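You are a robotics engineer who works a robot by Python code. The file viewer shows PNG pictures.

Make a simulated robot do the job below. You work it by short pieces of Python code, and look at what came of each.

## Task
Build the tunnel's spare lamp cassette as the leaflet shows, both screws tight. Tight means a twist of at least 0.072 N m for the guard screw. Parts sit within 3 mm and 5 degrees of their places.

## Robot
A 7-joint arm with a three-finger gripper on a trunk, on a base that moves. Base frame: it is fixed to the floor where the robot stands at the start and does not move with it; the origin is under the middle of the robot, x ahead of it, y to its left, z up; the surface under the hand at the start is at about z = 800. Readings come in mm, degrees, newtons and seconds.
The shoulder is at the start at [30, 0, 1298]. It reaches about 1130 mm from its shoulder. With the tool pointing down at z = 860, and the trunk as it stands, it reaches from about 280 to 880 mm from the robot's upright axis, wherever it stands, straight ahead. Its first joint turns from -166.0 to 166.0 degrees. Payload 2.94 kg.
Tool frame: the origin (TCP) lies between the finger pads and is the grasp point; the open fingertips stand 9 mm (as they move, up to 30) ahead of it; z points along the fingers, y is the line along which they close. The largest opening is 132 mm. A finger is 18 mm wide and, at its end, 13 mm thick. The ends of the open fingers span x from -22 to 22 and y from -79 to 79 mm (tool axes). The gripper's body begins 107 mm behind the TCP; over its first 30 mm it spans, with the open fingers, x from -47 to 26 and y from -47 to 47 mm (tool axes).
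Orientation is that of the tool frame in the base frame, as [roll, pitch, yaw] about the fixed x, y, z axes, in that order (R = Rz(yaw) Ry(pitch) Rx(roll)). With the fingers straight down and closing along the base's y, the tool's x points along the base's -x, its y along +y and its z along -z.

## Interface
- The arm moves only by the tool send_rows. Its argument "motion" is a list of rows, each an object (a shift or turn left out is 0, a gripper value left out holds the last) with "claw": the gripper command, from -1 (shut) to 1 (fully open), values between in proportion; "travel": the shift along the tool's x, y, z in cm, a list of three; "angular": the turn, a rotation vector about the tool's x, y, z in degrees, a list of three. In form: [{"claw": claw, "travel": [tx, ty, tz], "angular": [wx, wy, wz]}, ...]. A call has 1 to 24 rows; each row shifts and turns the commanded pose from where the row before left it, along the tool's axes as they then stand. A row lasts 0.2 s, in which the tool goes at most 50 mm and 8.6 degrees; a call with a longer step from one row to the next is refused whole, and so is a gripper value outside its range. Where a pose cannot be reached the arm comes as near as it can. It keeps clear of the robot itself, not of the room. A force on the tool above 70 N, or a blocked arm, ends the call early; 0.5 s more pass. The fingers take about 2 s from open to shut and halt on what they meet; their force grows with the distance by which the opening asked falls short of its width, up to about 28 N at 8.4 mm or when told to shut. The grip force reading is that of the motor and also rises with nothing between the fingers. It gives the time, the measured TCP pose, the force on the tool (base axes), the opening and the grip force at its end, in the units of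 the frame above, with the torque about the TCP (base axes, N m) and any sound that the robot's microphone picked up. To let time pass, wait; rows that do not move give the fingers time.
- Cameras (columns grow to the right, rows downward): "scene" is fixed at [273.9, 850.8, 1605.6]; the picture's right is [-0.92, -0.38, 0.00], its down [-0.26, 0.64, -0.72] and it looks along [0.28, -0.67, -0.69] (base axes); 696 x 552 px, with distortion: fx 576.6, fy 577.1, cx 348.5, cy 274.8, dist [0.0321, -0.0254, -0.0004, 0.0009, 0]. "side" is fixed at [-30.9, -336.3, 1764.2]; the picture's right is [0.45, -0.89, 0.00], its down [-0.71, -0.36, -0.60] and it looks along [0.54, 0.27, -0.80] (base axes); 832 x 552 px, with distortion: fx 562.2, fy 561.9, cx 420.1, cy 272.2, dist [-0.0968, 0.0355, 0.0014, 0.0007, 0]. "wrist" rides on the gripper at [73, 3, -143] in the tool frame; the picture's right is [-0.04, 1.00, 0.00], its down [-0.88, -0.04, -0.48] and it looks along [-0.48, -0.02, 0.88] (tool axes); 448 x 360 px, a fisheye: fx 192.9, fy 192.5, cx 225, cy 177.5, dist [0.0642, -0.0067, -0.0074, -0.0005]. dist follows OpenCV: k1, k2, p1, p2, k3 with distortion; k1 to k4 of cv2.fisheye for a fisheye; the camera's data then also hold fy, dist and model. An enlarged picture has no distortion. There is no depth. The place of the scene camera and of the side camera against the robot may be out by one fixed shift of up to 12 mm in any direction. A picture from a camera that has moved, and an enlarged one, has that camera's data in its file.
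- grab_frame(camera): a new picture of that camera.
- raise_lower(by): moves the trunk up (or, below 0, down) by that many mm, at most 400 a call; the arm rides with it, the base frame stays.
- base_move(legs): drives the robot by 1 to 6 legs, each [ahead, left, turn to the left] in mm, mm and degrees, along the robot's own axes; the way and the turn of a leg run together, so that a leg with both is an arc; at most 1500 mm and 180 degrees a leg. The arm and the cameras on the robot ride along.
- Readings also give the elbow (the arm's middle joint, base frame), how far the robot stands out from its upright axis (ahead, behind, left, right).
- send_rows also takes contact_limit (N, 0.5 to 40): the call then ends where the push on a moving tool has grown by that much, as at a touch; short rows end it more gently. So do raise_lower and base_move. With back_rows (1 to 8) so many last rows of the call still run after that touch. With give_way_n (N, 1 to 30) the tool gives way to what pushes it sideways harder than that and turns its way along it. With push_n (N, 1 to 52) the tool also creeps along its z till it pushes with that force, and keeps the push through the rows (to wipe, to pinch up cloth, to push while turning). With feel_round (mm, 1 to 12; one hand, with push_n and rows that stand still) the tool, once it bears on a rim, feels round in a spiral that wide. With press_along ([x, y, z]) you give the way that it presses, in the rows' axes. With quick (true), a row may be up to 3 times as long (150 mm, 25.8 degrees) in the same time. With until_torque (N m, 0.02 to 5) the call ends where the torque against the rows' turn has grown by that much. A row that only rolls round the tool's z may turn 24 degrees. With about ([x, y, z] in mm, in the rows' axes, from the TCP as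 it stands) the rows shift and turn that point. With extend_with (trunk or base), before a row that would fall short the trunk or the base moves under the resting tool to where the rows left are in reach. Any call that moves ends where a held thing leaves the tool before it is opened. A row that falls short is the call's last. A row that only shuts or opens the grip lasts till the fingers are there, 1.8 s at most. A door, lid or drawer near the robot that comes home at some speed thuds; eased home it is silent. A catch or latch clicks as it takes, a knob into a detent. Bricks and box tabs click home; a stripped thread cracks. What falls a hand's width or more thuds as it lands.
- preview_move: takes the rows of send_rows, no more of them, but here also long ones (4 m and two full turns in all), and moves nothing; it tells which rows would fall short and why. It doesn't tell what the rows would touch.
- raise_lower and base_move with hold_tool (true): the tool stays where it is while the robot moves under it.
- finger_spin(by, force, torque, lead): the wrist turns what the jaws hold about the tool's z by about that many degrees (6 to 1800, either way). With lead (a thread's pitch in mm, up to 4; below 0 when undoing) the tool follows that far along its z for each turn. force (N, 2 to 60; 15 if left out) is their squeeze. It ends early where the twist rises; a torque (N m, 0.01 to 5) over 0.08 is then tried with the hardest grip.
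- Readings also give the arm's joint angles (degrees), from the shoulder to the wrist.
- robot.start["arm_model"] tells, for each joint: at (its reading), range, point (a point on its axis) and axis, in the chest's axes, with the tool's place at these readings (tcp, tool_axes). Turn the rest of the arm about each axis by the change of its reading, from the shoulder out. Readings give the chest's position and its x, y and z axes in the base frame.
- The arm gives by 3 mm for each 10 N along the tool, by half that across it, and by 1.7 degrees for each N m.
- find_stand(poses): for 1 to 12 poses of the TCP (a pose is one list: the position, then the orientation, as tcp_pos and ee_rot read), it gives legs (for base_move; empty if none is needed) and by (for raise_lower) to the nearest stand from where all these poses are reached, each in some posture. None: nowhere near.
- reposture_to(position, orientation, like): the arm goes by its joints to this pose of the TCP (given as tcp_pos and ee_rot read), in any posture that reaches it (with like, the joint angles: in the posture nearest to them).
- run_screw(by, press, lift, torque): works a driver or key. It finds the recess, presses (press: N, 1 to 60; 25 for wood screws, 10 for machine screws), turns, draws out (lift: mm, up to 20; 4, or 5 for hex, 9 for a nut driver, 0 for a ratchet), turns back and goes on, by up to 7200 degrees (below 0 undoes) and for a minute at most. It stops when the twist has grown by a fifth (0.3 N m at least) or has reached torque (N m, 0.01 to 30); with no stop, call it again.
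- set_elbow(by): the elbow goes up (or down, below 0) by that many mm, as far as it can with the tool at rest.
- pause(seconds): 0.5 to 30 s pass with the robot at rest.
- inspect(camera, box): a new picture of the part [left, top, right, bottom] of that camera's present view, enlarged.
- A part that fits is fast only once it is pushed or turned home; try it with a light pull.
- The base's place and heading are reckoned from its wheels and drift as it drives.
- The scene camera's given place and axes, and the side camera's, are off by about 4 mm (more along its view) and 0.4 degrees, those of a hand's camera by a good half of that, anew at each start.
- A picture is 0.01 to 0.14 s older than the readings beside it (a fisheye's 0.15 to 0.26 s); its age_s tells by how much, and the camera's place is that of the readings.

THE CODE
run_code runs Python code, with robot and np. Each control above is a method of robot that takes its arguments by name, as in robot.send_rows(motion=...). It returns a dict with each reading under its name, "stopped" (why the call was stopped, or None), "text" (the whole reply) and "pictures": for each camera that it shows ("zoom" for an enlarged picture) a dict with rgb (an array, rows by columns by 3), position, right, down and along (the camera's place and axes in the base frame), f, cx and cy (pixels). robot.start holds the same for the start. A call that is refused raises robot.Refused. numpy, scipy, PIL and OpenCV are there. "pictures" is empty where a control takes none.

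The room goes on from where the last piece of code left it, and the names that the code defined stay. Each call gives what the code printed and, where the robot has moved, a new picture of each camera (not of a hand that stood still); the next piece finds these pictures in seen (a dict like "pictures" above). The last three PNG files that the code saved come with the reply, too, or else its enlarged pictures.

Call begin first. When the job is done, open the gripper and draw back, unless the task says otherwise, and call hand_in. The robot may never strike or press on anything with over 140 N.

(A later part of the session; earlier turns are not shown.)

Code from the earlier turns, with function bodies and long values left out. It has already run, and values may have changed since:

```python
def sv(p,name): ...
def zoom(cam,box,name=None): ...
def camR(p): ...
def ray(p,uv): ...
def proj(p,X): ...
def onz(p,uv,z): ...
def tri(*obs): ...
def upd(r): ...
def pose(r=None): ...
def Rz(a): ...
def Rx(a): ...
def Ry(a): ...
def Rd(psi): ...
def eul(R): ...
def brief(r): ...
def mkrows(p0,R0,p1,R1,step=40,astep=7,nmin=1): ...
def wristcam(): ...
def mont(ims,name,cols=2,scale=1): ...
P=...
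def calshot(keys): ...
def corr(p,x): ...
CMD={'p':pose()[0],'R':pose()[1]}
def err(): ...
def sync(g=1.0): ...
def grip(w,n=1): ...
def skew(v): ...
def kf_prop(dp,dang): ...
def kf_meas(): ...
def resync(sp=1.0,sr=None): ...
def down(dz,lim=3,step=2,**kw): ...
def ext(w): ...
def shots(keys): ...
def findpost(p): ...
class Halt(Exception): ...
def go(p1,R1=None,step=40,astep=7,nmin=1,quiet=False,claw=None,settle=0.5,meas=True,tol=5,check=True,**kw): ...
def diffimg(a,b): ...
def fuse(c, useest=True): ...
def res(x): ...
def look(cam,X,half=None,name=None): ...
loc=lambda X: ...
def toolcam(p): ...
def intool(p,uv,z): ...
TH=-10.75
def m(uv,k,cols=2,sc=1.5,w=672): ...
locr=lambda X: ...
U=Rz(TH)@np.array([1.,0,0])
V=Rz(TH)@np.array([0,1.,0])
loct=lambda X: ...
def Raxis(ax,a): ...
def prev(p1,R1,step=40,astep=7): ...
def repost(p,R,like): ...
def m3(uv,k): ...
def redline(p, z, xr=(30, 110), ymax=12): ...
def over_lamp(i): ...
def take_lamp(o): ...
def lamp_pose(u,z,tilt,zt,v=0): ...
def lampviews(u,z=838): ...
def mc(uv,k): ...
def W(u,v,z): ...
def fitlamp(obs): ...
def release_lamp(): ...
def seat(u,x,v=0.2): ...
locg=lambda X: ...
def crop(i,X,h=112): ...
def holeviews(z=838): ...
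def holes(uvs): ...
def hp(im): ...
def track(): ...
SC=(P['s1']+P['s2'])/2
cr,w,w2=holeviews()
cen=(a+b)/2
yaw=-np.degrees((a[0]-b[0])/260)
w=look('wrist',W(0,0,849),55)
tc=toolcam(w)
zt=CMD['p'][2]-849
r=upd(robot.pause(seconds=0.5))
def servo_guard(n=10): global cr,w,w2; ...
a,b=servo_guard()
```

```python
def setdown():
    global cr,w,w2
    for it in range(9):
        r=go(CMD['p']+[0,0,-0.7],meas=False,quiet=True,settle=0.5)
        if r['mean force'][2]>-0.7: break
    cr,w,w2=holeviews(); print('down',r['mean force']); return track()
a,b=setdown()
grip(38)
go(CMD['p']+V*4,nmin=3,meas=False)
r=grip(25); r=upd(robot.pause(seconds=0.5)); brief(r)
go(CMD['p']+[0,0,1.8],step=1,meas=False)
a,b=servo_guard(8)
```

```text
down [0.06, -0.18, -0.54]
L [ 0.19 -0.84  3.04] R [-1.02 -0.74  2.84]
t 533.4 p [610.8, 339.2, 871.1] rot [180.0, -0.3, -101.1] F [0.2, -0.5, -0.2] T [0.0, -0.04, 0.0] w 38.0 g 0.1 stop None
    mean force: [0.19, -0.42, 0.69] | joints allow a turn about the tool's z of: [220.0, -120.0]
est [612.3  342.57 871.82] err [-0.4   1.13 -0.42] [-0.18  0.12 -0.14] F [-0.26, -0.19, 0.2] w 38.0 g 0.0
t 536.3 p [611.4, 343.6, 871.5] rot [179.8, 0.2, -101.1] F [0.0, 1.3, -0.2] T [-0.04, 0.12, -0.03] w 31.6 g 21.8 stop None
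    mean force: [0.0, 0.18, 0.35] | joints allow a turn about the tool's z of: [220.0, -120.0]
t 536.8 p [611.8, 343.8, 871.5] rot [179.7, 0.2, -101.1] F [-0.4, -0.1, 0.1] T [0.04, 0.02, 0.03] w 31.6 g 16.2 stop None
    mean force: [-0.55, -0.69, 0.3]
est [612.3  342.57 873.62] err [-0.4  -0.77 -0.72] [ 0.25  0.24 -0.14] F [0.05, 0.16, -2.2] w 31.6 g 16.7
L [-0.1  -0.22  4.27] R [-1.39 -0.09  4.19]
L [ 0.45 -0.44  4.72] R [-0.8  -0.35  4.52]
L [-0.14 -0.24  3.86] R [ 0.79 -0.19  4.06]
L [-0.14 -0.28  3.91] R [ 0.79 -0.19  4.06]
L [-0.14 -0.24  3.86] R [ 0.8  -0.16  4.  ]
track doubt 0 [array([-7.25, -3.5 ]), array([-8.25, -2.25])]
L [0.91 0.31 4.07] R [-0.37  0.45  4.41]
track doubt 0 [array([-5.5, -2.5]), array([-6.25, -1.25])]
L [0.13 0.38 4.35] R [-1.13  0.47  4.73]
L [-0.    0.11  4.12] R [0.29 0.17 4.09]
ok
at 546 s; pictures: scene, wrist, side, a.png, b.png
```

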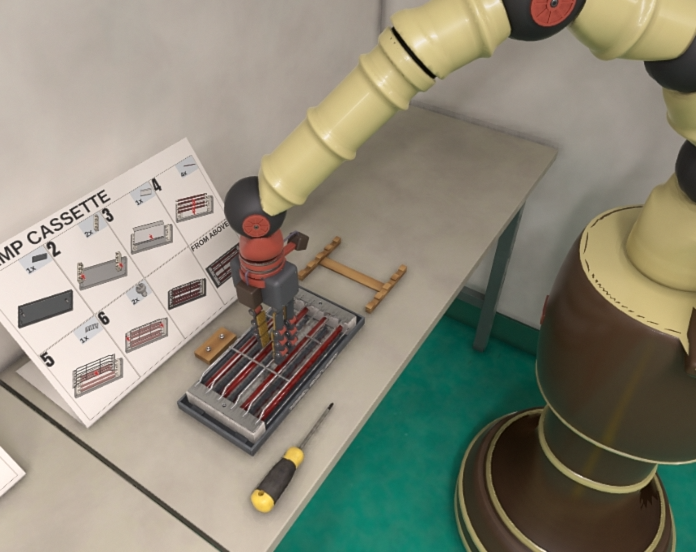

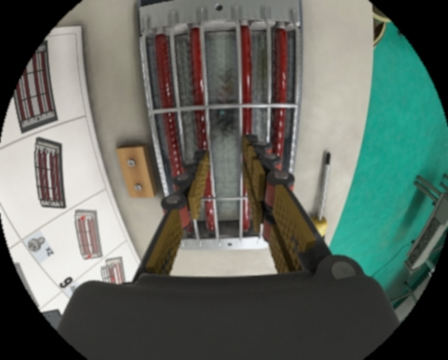

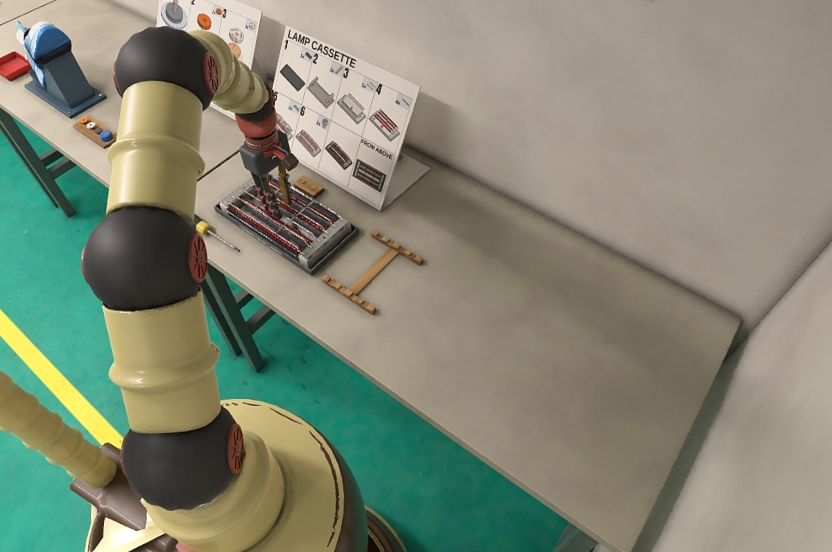

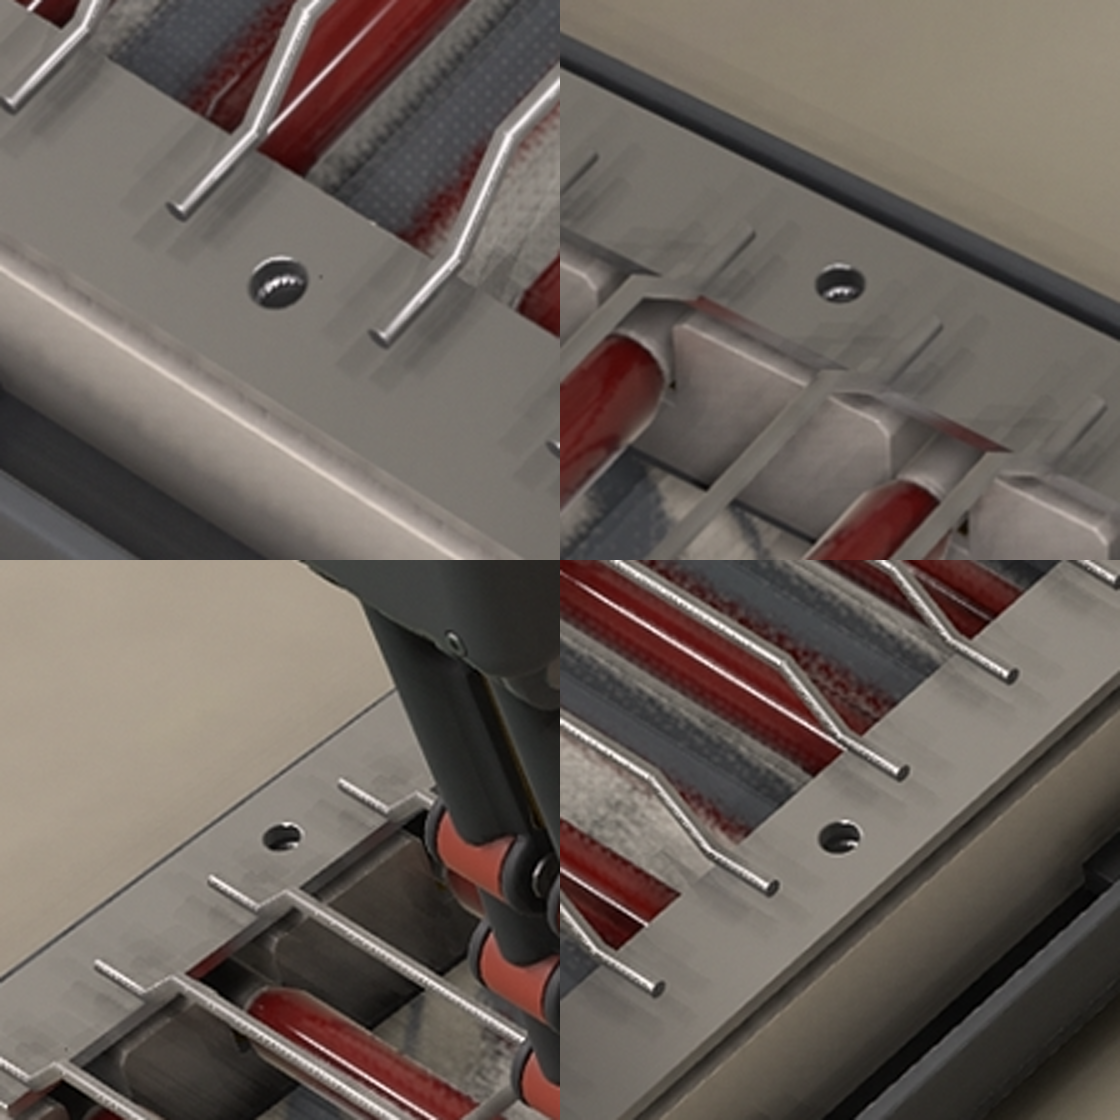

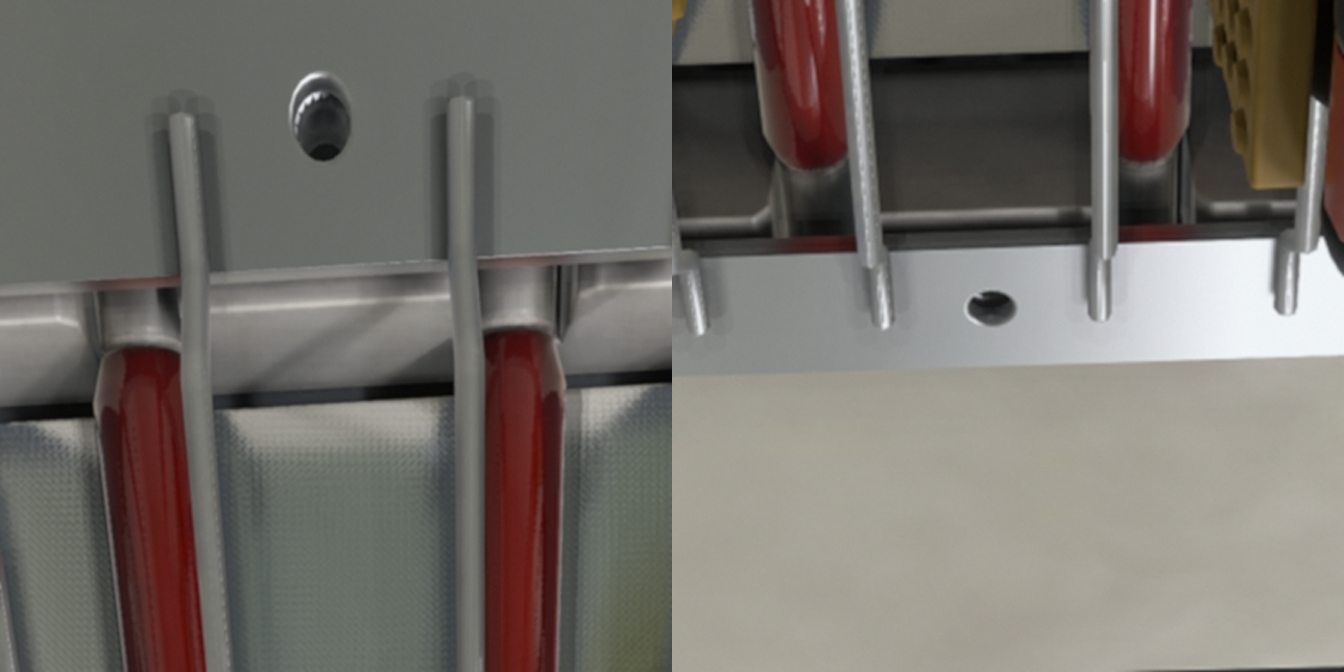

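```python
try:
    r=upd(robot.raise_lower(by=-1.4)); brief(r); CMD['p']=CMD['p']+[0,0,-1.4]
except robot.Refused as e: print('refused',e)
r=upd(robot.pause(seconds=0.5)); brief(r)
cr,w,w2=holeviews(); a,b=track()
```

```text
t 546.4 p [612.1, 343.4, 871.6] rot [180.0, 0.2, -100.7] F [0.2, 0.5, 0.9] T [0.06, 0.01, 0.03] w 31.6 g 16.5 stop None
t 546.9 p [611.9, 343.0, 871.6] rot [180.0, 0.1, -100.7] F [-0.2, -0.8, -0.6] T [0.11, -0.01, 0.05] w 31.6 g 17.2 stop None
    mean force: [0.31, 0.17, 0.17]
L [-0.17 -0.2   3.04] R [-0.04 -0.04  2.87]
at 547 s; pictures: scene, wrist, side, a.png, b.png
```

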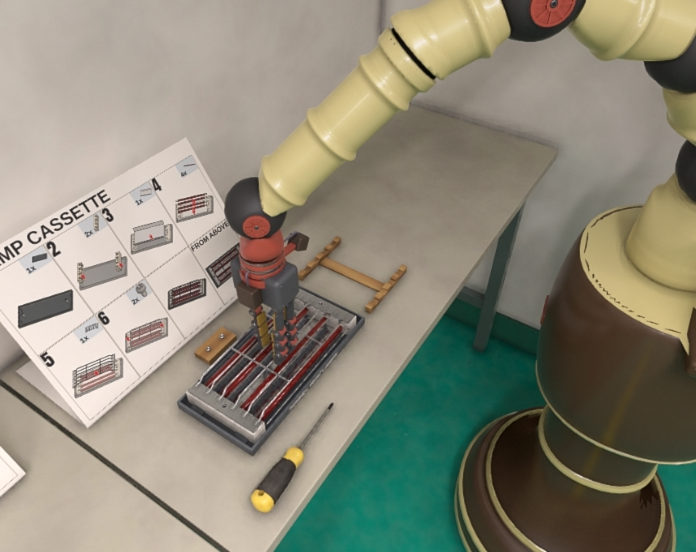

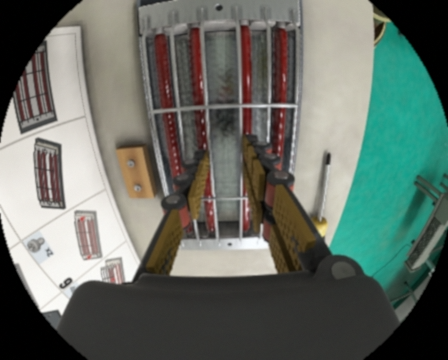

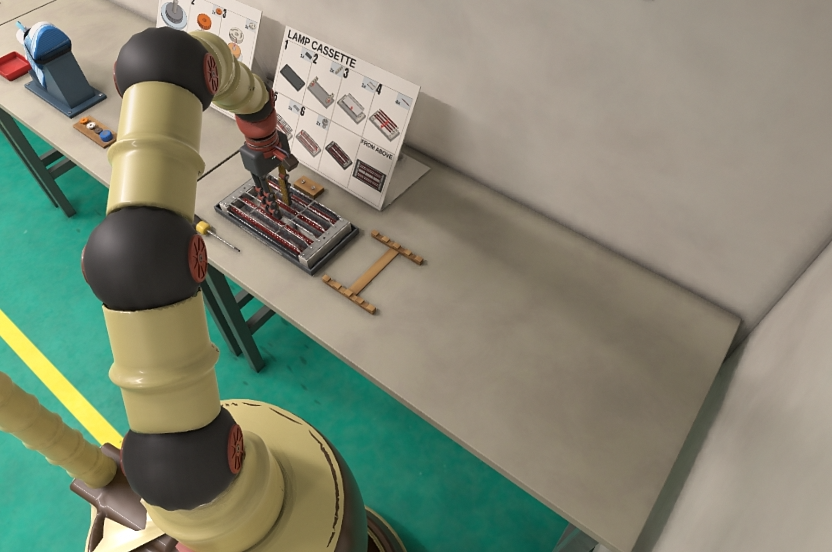

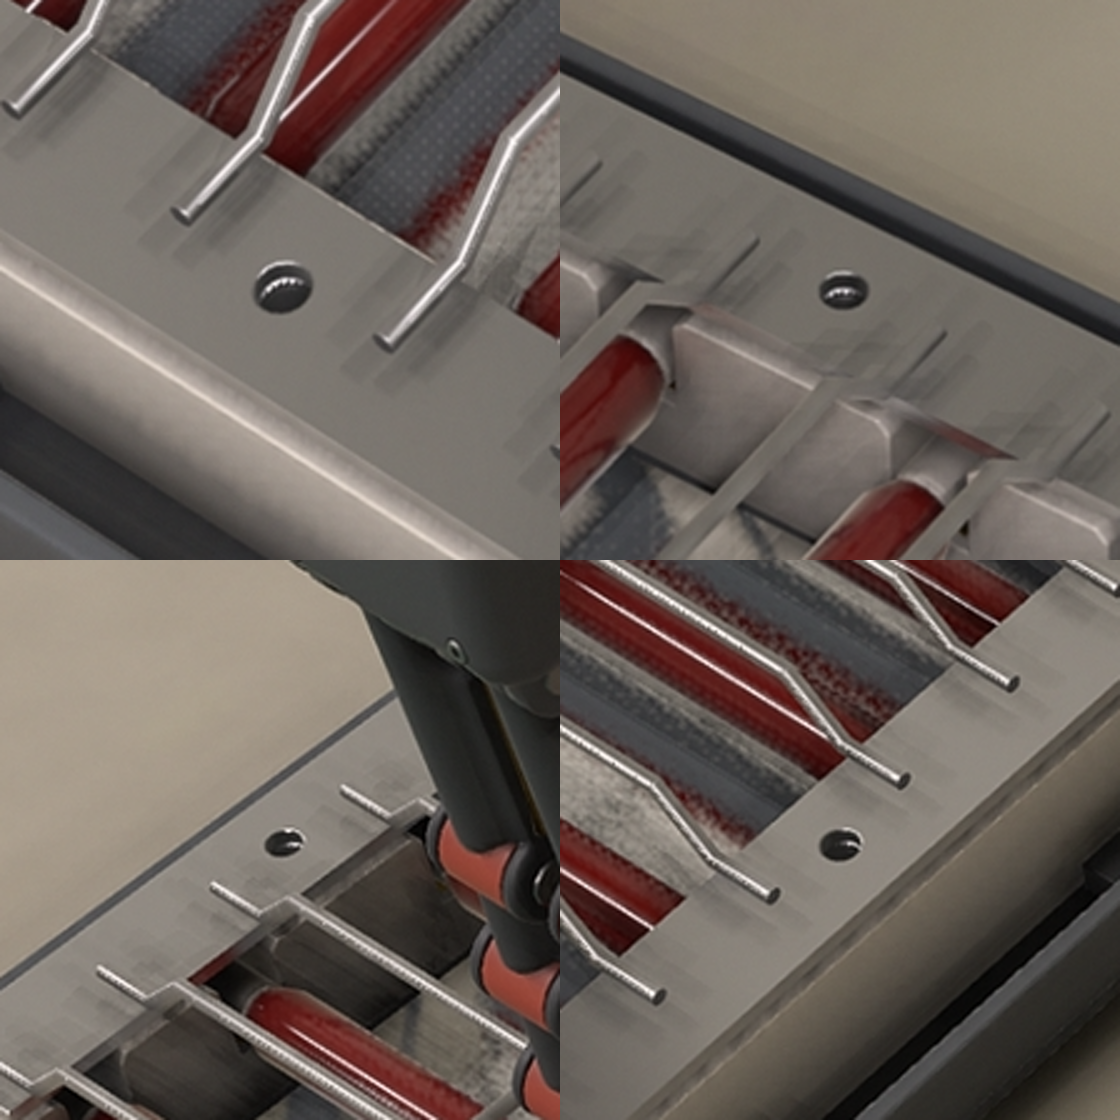

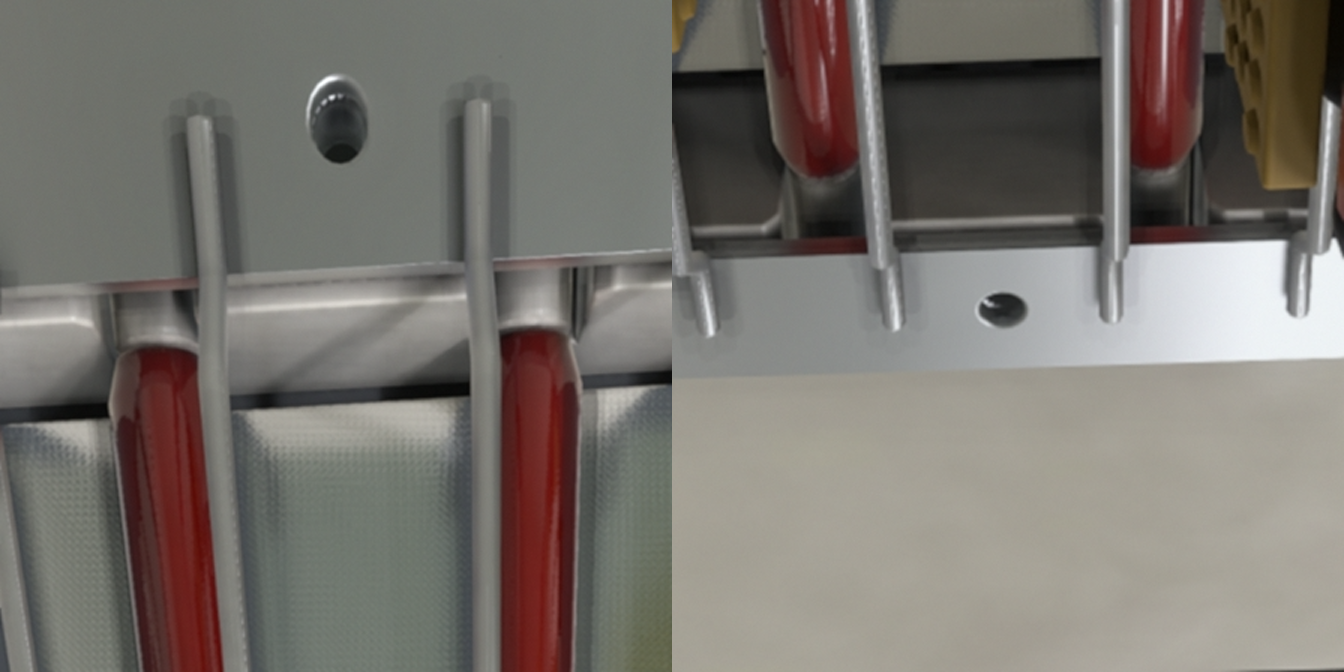

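```python
grip(38)
go(CMD['p']+[0,0,14],step=3,contact_limit=3)
go(CMD['p']+[0,0,25],step=10)
cr,w,w2=holeviews(); a,b=track()
print(loct(P['s1']),loct(P['s2']))
go(np.r_[SC[:2],905]-U*60,Rd(TH),claw=0.0)
q1=look('wrist',SC,30)
go(np.r_[SC[:2],905]+U*5,Rd(TH))
go(np.r_[SC[:2],865]+U*5,Rd(TH),step=8,contact_limit=3)
q2=look('wrist',SC,30)
s_=look('scene',SC); d_=look('side',SC)
mont([q1,q2],'a.png',2,1.5); c1=crop(s_,SC); c2=crop(d_,SC); mont([c1,c2],'b.png',2,3)
```

```text
t 547.7 p [612.0, 343.8, 871.5] rot [-180.0, 0.0, -100.8] F [0.7, 0.7, 0.1] T [0.03, -0.04, 0.01] w 38.1 g 0.0 stop None
    mean force: [-0.21, -0.08, 0.33] | joints allow a turn about the tool's z of: [220.0, -120.0]
est [612.49 342.91 886.06] err [ 0.26  0.61 -0.82] [ 0.02  0.08 -0.07] F [-0.18, -0.2, 0.22] w 38.3 g 0.1
est [612.51 342.92 910.92] err [ 0.11  0.09 -0.86] [ 0.11  0.05 -0.05] F [0.4, -0.26, 0.14] w 38.3 g 0.0
L [-0.32  0.05  3.09] R [-0.1   0.15  2.88]
[111.99  50.33 818.05] [112.45  16.15 817.91]
est [668.56 362.53 904.83] err [ 0.19  0.39 -0.6 ] [-0.    0.    0.15] F [-0.04, 0.04, 0.0] w 66.3 g 0.0
est [732.45 350.22 904.8 ] err [ 0.33 -0.28 -0.8 ] [ 0.   -0.    0.05] F [-0.21, 0.09, -0.32] w 66.3 g 0.0
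est [732.56 350.1  865.23] err [ 0.93 -0.98  1.1 ] [ 0.   -0.    0.15] F [0.18, -0.27, 0.29] w 66.3 g 0.1
at 558 s; pictures: scene, wrist, side, a.png, b.png
```

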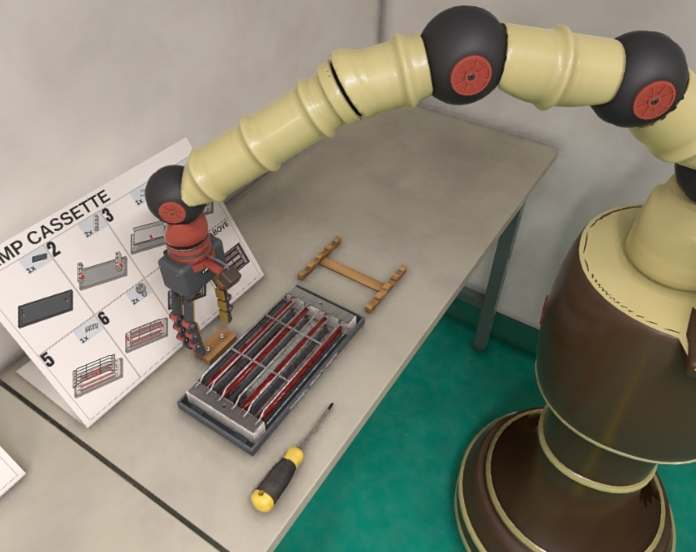

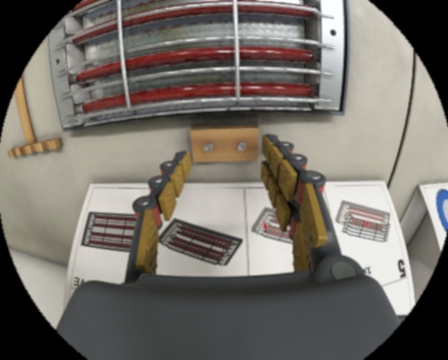

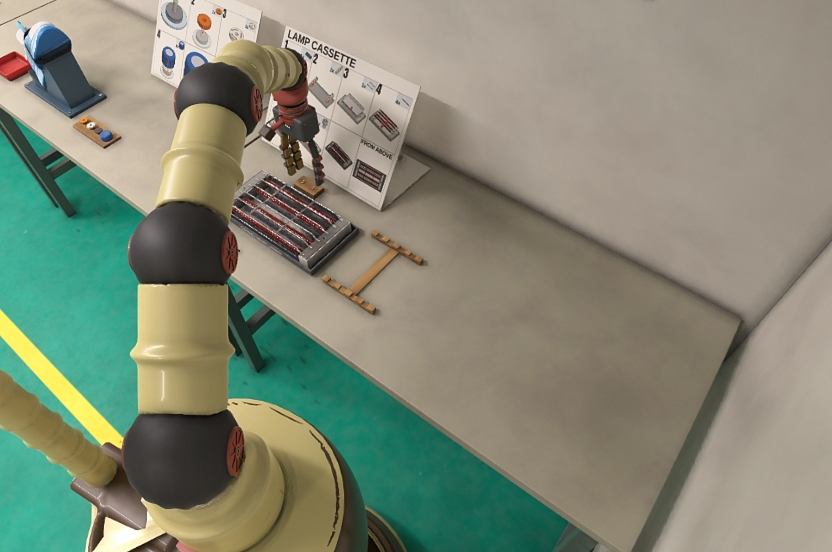

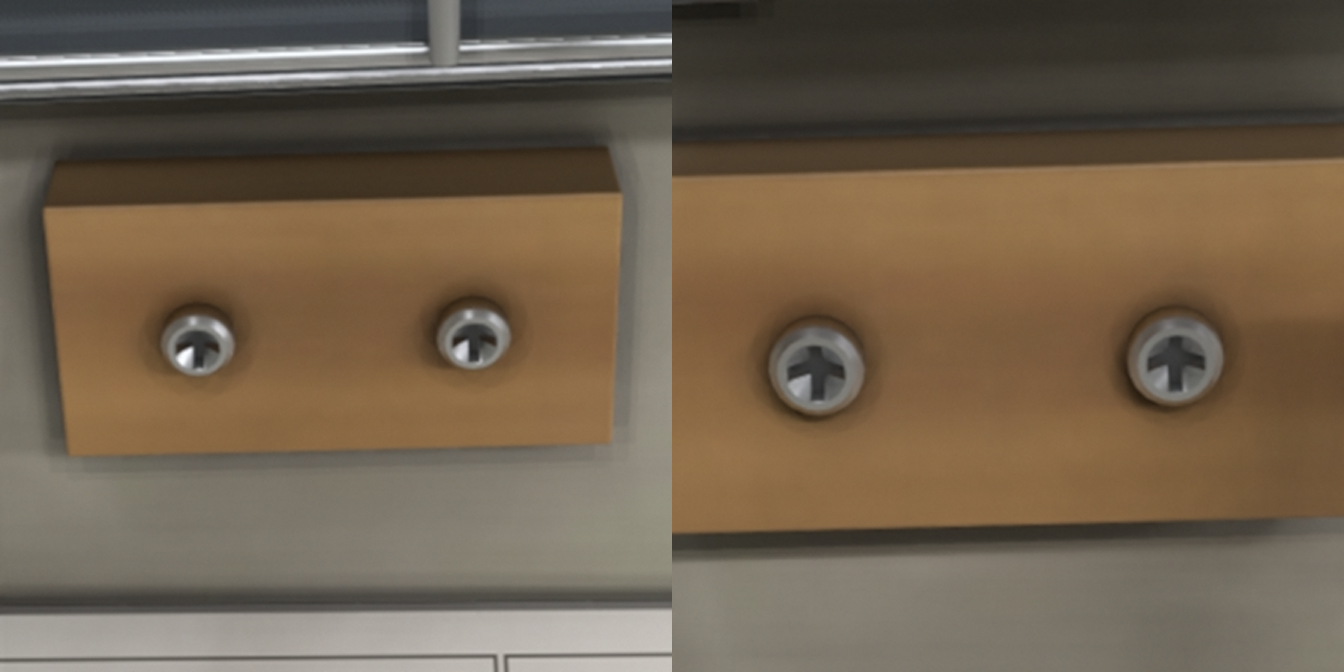

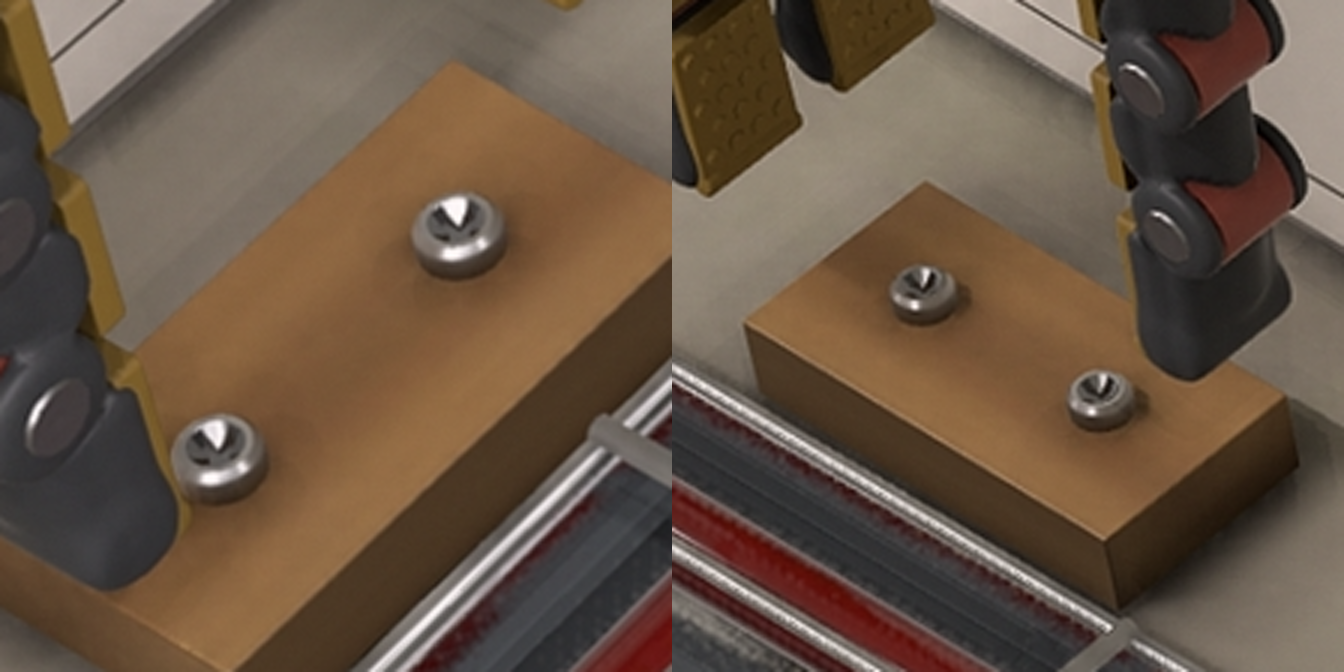

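```python
for k,a,b,c,d in (('s2',(198,351),(817,372),(458,222),(1099,387)),('s1',(473,343),(1175,363),(217,443),(922,280))):
    X,e=tri((q1,m(a,0)),(q2,m(b,1)),(c1,m(c,0,2,3,672)),(c2,m(d,1,2,3,672))); print(k,X,e,onz(q2,m(b,1),818.3)); P[k]=X
print('block top',tri((c1,m((453,62),0,2,3,672)),(c2,m((1285,395),1,2,3,672))))
grip(14)
go(np.r_[P['s1'][:2],856],Rd(TH),step=5,contact_limit=3)
w=look('wrist',CMD['p']+[0,0,-30],30); mont([w],'a.png',1,2)
tc=toolcam(w); print([proj(tc,X)*2 for X in ([0,0.4,CMD['p'][2]-818.3],[9,-6.6,28.1],[-9,-6.6,28.1],[22,7.4,28.1],[4,7.4,28.1],[-4,7.4,28.1])])
```

```text
s2 [724.57 334.14 818.78] [0.43, 0.66, 0.62, 0.49] [725.24 333.57 818.3 ]
s1 [731.3  367.31 818.87] [0.19, 0.71, 0.49, 0.5] [732.06 366.82 818.3 ]
block top (array([737.77, 313.79, 814.43]), [0.16, 0.16])
t 559.6 p [732.8, 351.4, 864.9] rot [179.9, 0.4, 169.5] F [-0.2, 0.3, -0.4] T [0.01, 0.0, 0.0] w 13.6 g 0.1 stop None
    mean force: [0.0, 0.02, 0.16] | joints allow a turn about the tool's z of: [130.0, -210.0]
est [731.16 367.5  855.79] err [-0.9   0.99 -1.4 ] [-0.07 -0.39  0.25] F [-0.07, 0.11, 0.21] w 13.6 g 0.1
[array([464.33, 397.52]), array([348.25, 323.25]), array([364.59, 580.99]), array([564.71, 111.53]), array([571.34, 388.69]), array([574.09, 503.57])]
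at 561 s; pictures: scene, wrist, side, a.png
```

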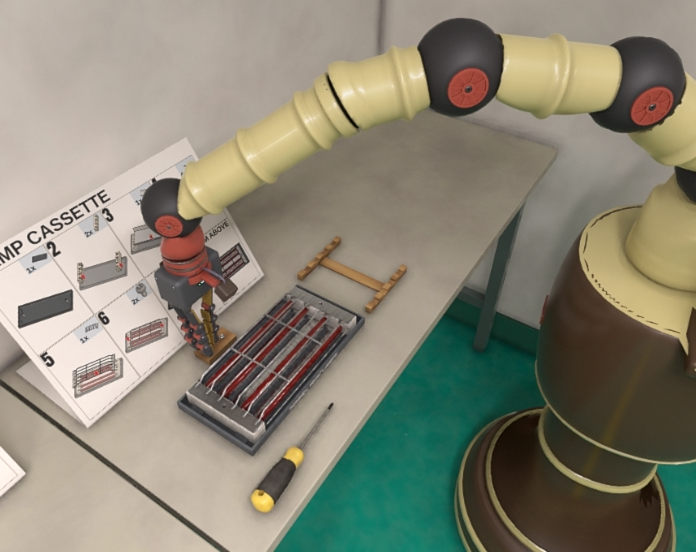

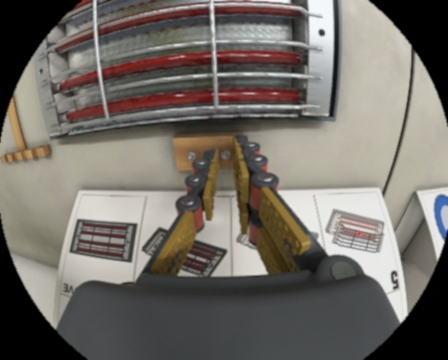

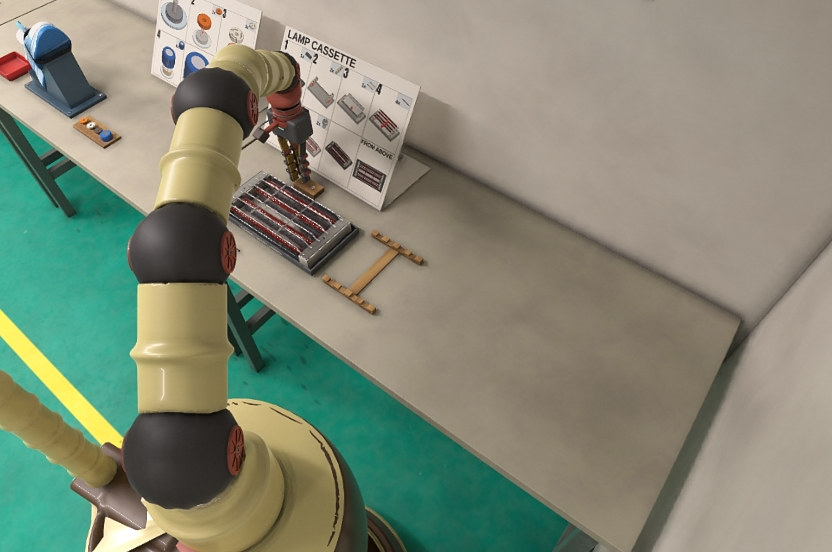

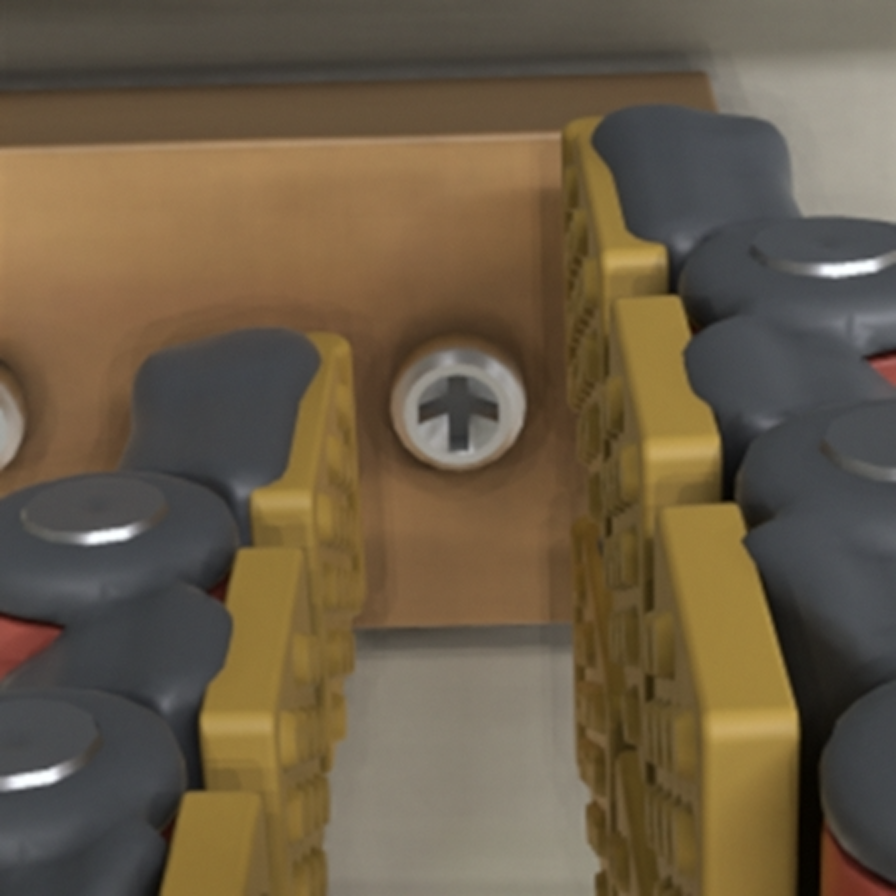

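```python
go(CMD['p']+CMD['R']@np.array([0.3,-0.3,10]),step=2,meas=False,contact_limit=3)
r=down(6,2.5,0.5); r=upd(robot.pause(seconds=0.5)); brief(r)
w0=look('wrist',CMD['p']+[0,0,-26],30)
r=grip(4); r=upd(robot.pause(seconds=0.5)); brief(r)
w=look('wrist',CMD['p']+[0,0,-26],30); mont([w0,w],'a.png',2,1.5)
c1=crop(look('scene',P['s1']),P['s1']); c2=crop(look('side',P['s1']),P['s1']); mont([c1,c2],'b.png',2,3)
```

```text
est [730.82 367.26 845.79] err [-0.72  0.94 -0.09] [-0.07 -0.35  0.21] F [-0.55, 0.1, -0.16] w 13.6 g 0.0
t 565.9 p [731.8, 367.9, 842.9] rot [-180.0, 0.3, 169.5] F [0.5, -0.6, 1.6] T [0.03, -0.02, 0.04] w 13.6 g 0.1 stop stopped in row 10: the force on the tool changed by as much as was asked; the commanded pose now lies on the row's line, as far along as the tool got
    joints allow a turn about the tool's z of: [130.0, -210.0] | stopped in row 10: the force on the tool changed by as much as was asked; the commanded pose now lies on the row's line, as far along as the tool got
t 566.4 p [731.8, 367.9, 842.9] rot [-180.0, 0.3, 169.5] F [0.0, 0.1, 0.7] T [0.0, 0.02, 0.0] w 13.6 g 0.2 stop None
    mean force: [0.5, -0.61, 0.88]
t 567.1 p [731.0, 367.7, 840.8] rot [-180.0, 0.3, 169.5] F [-0.2, 0.1, -0.3] T [-0.02, -0.02, -0.03] w 5.6 g 7.7 stop None
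    mean force: [0.07, -0.38, 0.41] | joints allow a turn about the tool's z of: [130.0, -210.0]
t 567.6 p [731.1, 367.7, 841.0] rot [-180.0, 0.3, 169.5] F [-0.2, -0.2, 0.2] T [0.0, 0.02, 0.03] w 5.6 g 7.4 stop None
    mean force: [0.13, -0.13, -0.03]
at 568 s; pictures: scene, wrist, side, a.png, b.png
```

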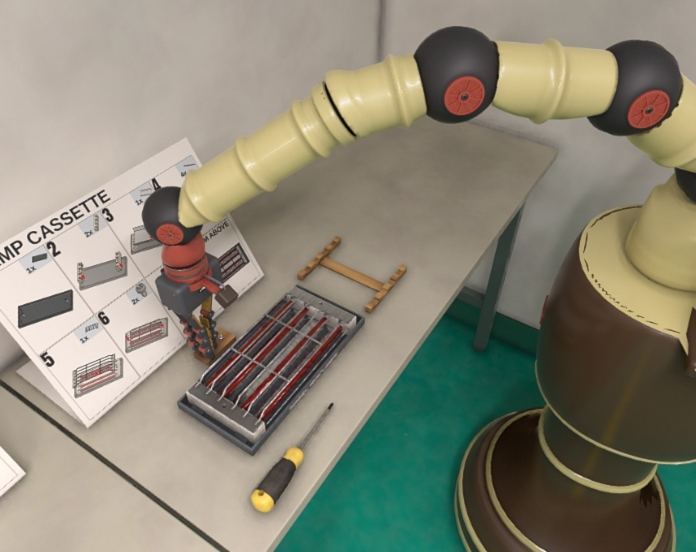

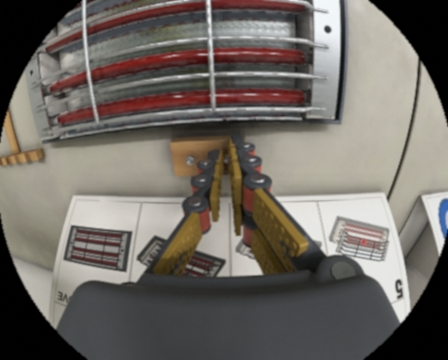

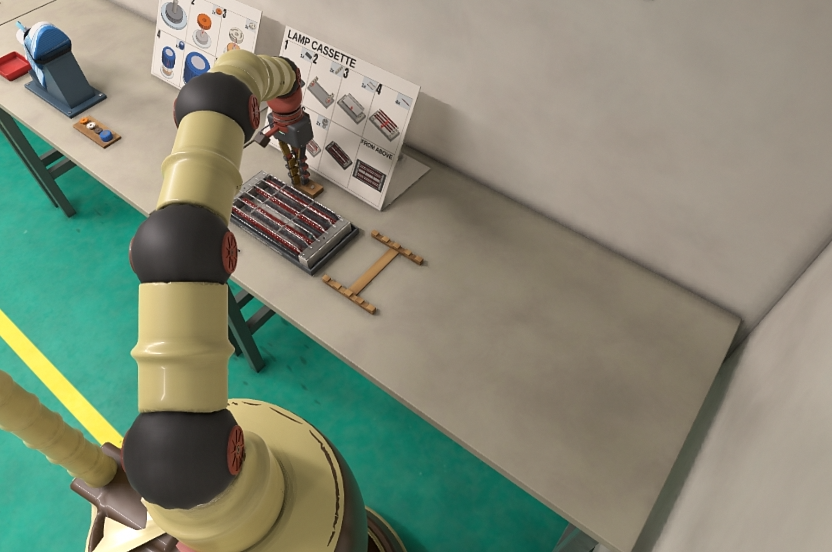

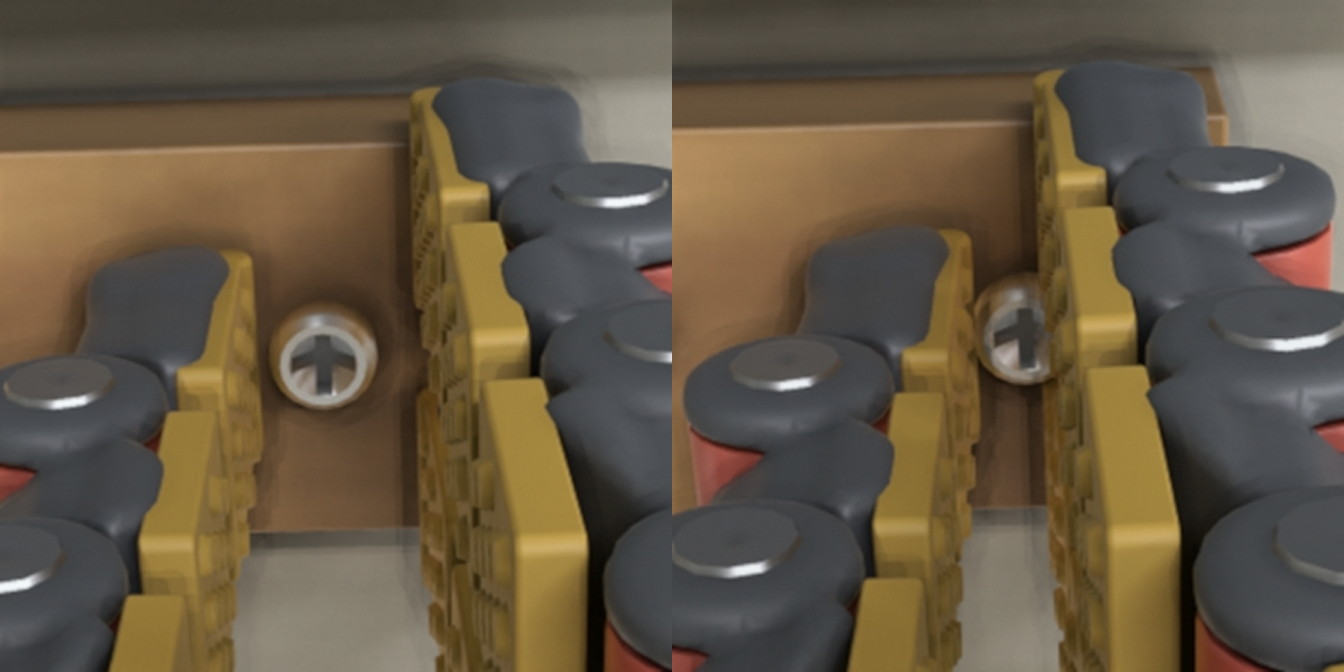

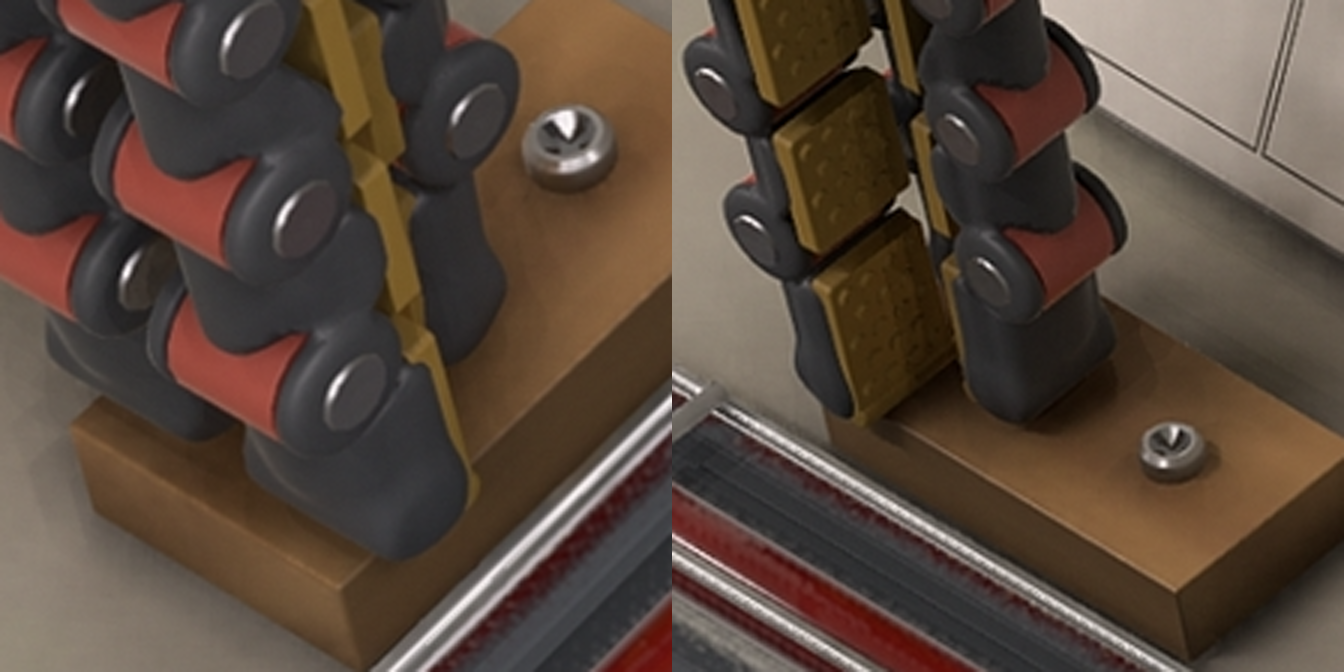

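```python
go(CMD['p']+[0,0,14],step=1.2,meas=False)
go(CMD['p']+[0,0,12],step=3)
X=CMD['p']+[0,0,-30]
w=look('wrist',X,30); mont([w],'a.png',1,1.5)
c1=crop(look('scene',X),X); c2=crop(look('side',X),X); mont([c1,c2],'b.png',2,3)
```

```text
est [731.8 367.9 856.9] err [-0.3  0.4 -0.4] [-0.05 -0.25  0.21] F [0.32, -0.26, -0.02] w 5.6 g 7.9
est [731.06 368.82 868.41] err [-1.2  1.5 -0.8] [-0.05 -0.25  0.21] F [-0.05, -0.25, -0.11] w 5.6 g 7.7
at 572 s; pictures: scene, wrist, side, a.png, b.png
```

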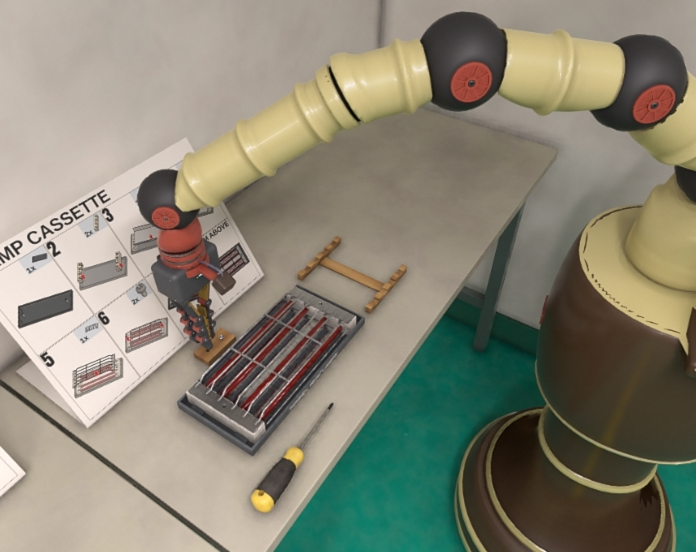

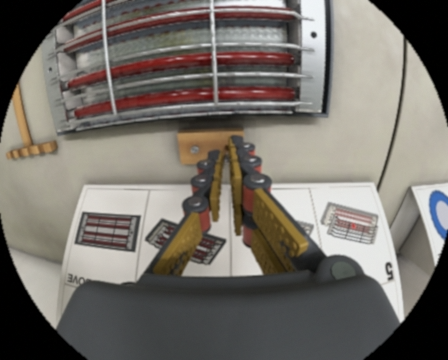

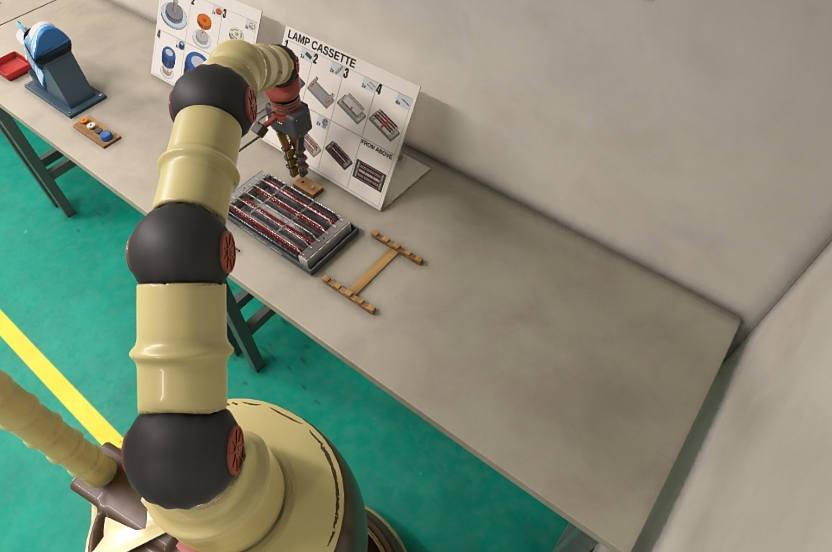

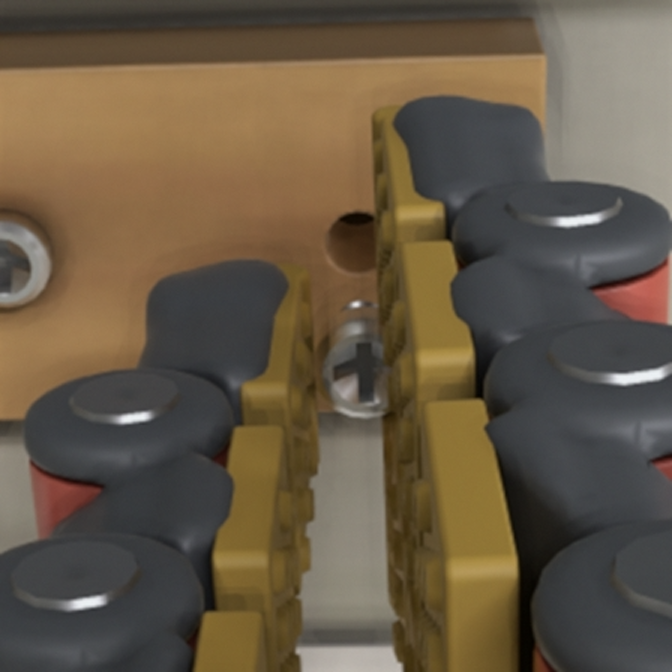

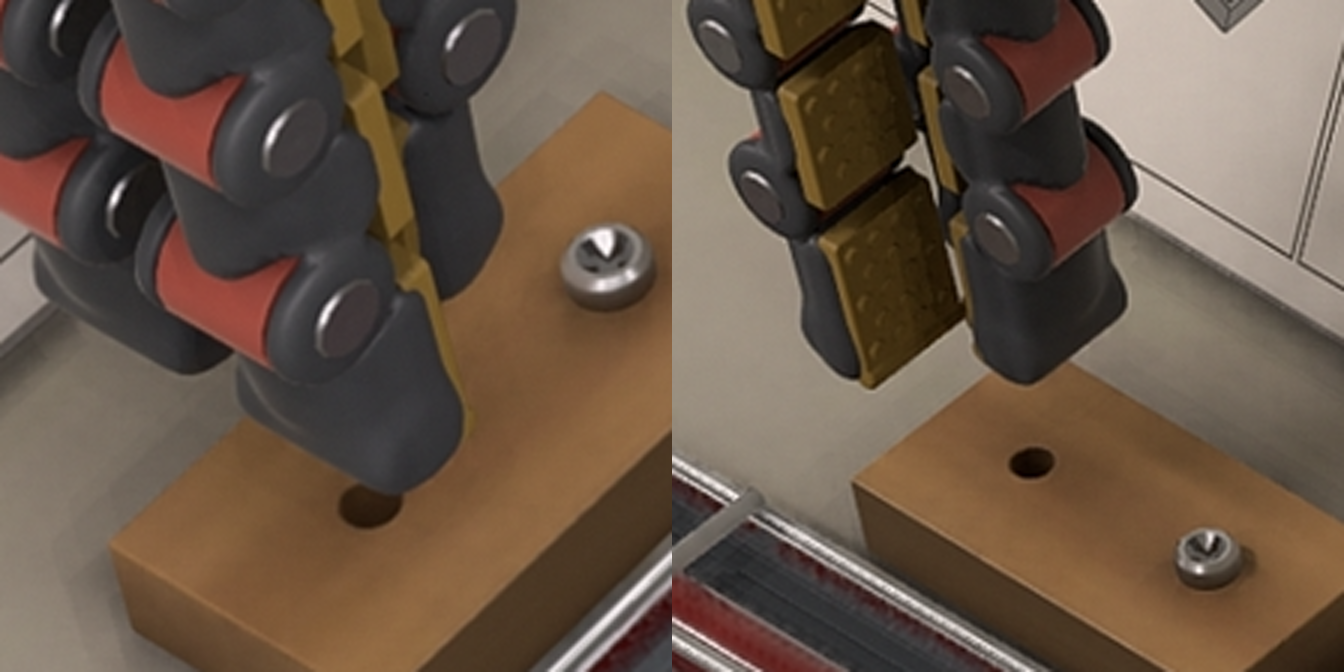

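```python
go(CMD['p']+[0,0,45],step=12)
go([690,100,915],step=25)
go([600,-70,890],Raxis(V,45)@Rd(TH),step=20,astep=5)
X=CMD['p']+CMD['R'][:,2]*30
w=look('wrist',X,30)
c1=crop(look('scene',X),X,75); c2=crop(look('side',X),X,75); mont([c1,c2],'b.png',2,4.48); mont([w],'a.png',1,2)
```

```text
est [730.77 368.54 913.68] err [-0.76 -0.72  0.69] [-0.04 -0.23  0.19] F [-0.04, -0.12, -0.4] w 5.6 g 7.7
est [689.96  98.94 914.26] err [-0.1 -2.3 -1.5] [-0.04 -0.22  0.19] F [-0.37, 0.12, -0.08] w 5.6 g 8.0
est [600.21 -69.77 889.69] err [ 0.6  0.5 -0.6] [ 0.07 -0.01 -0.22] F [0.0, 0.47, 0.06] w 5.6 g 7.7
at 581 s; pictures: scene, wrist, side, b.png, a.png
```

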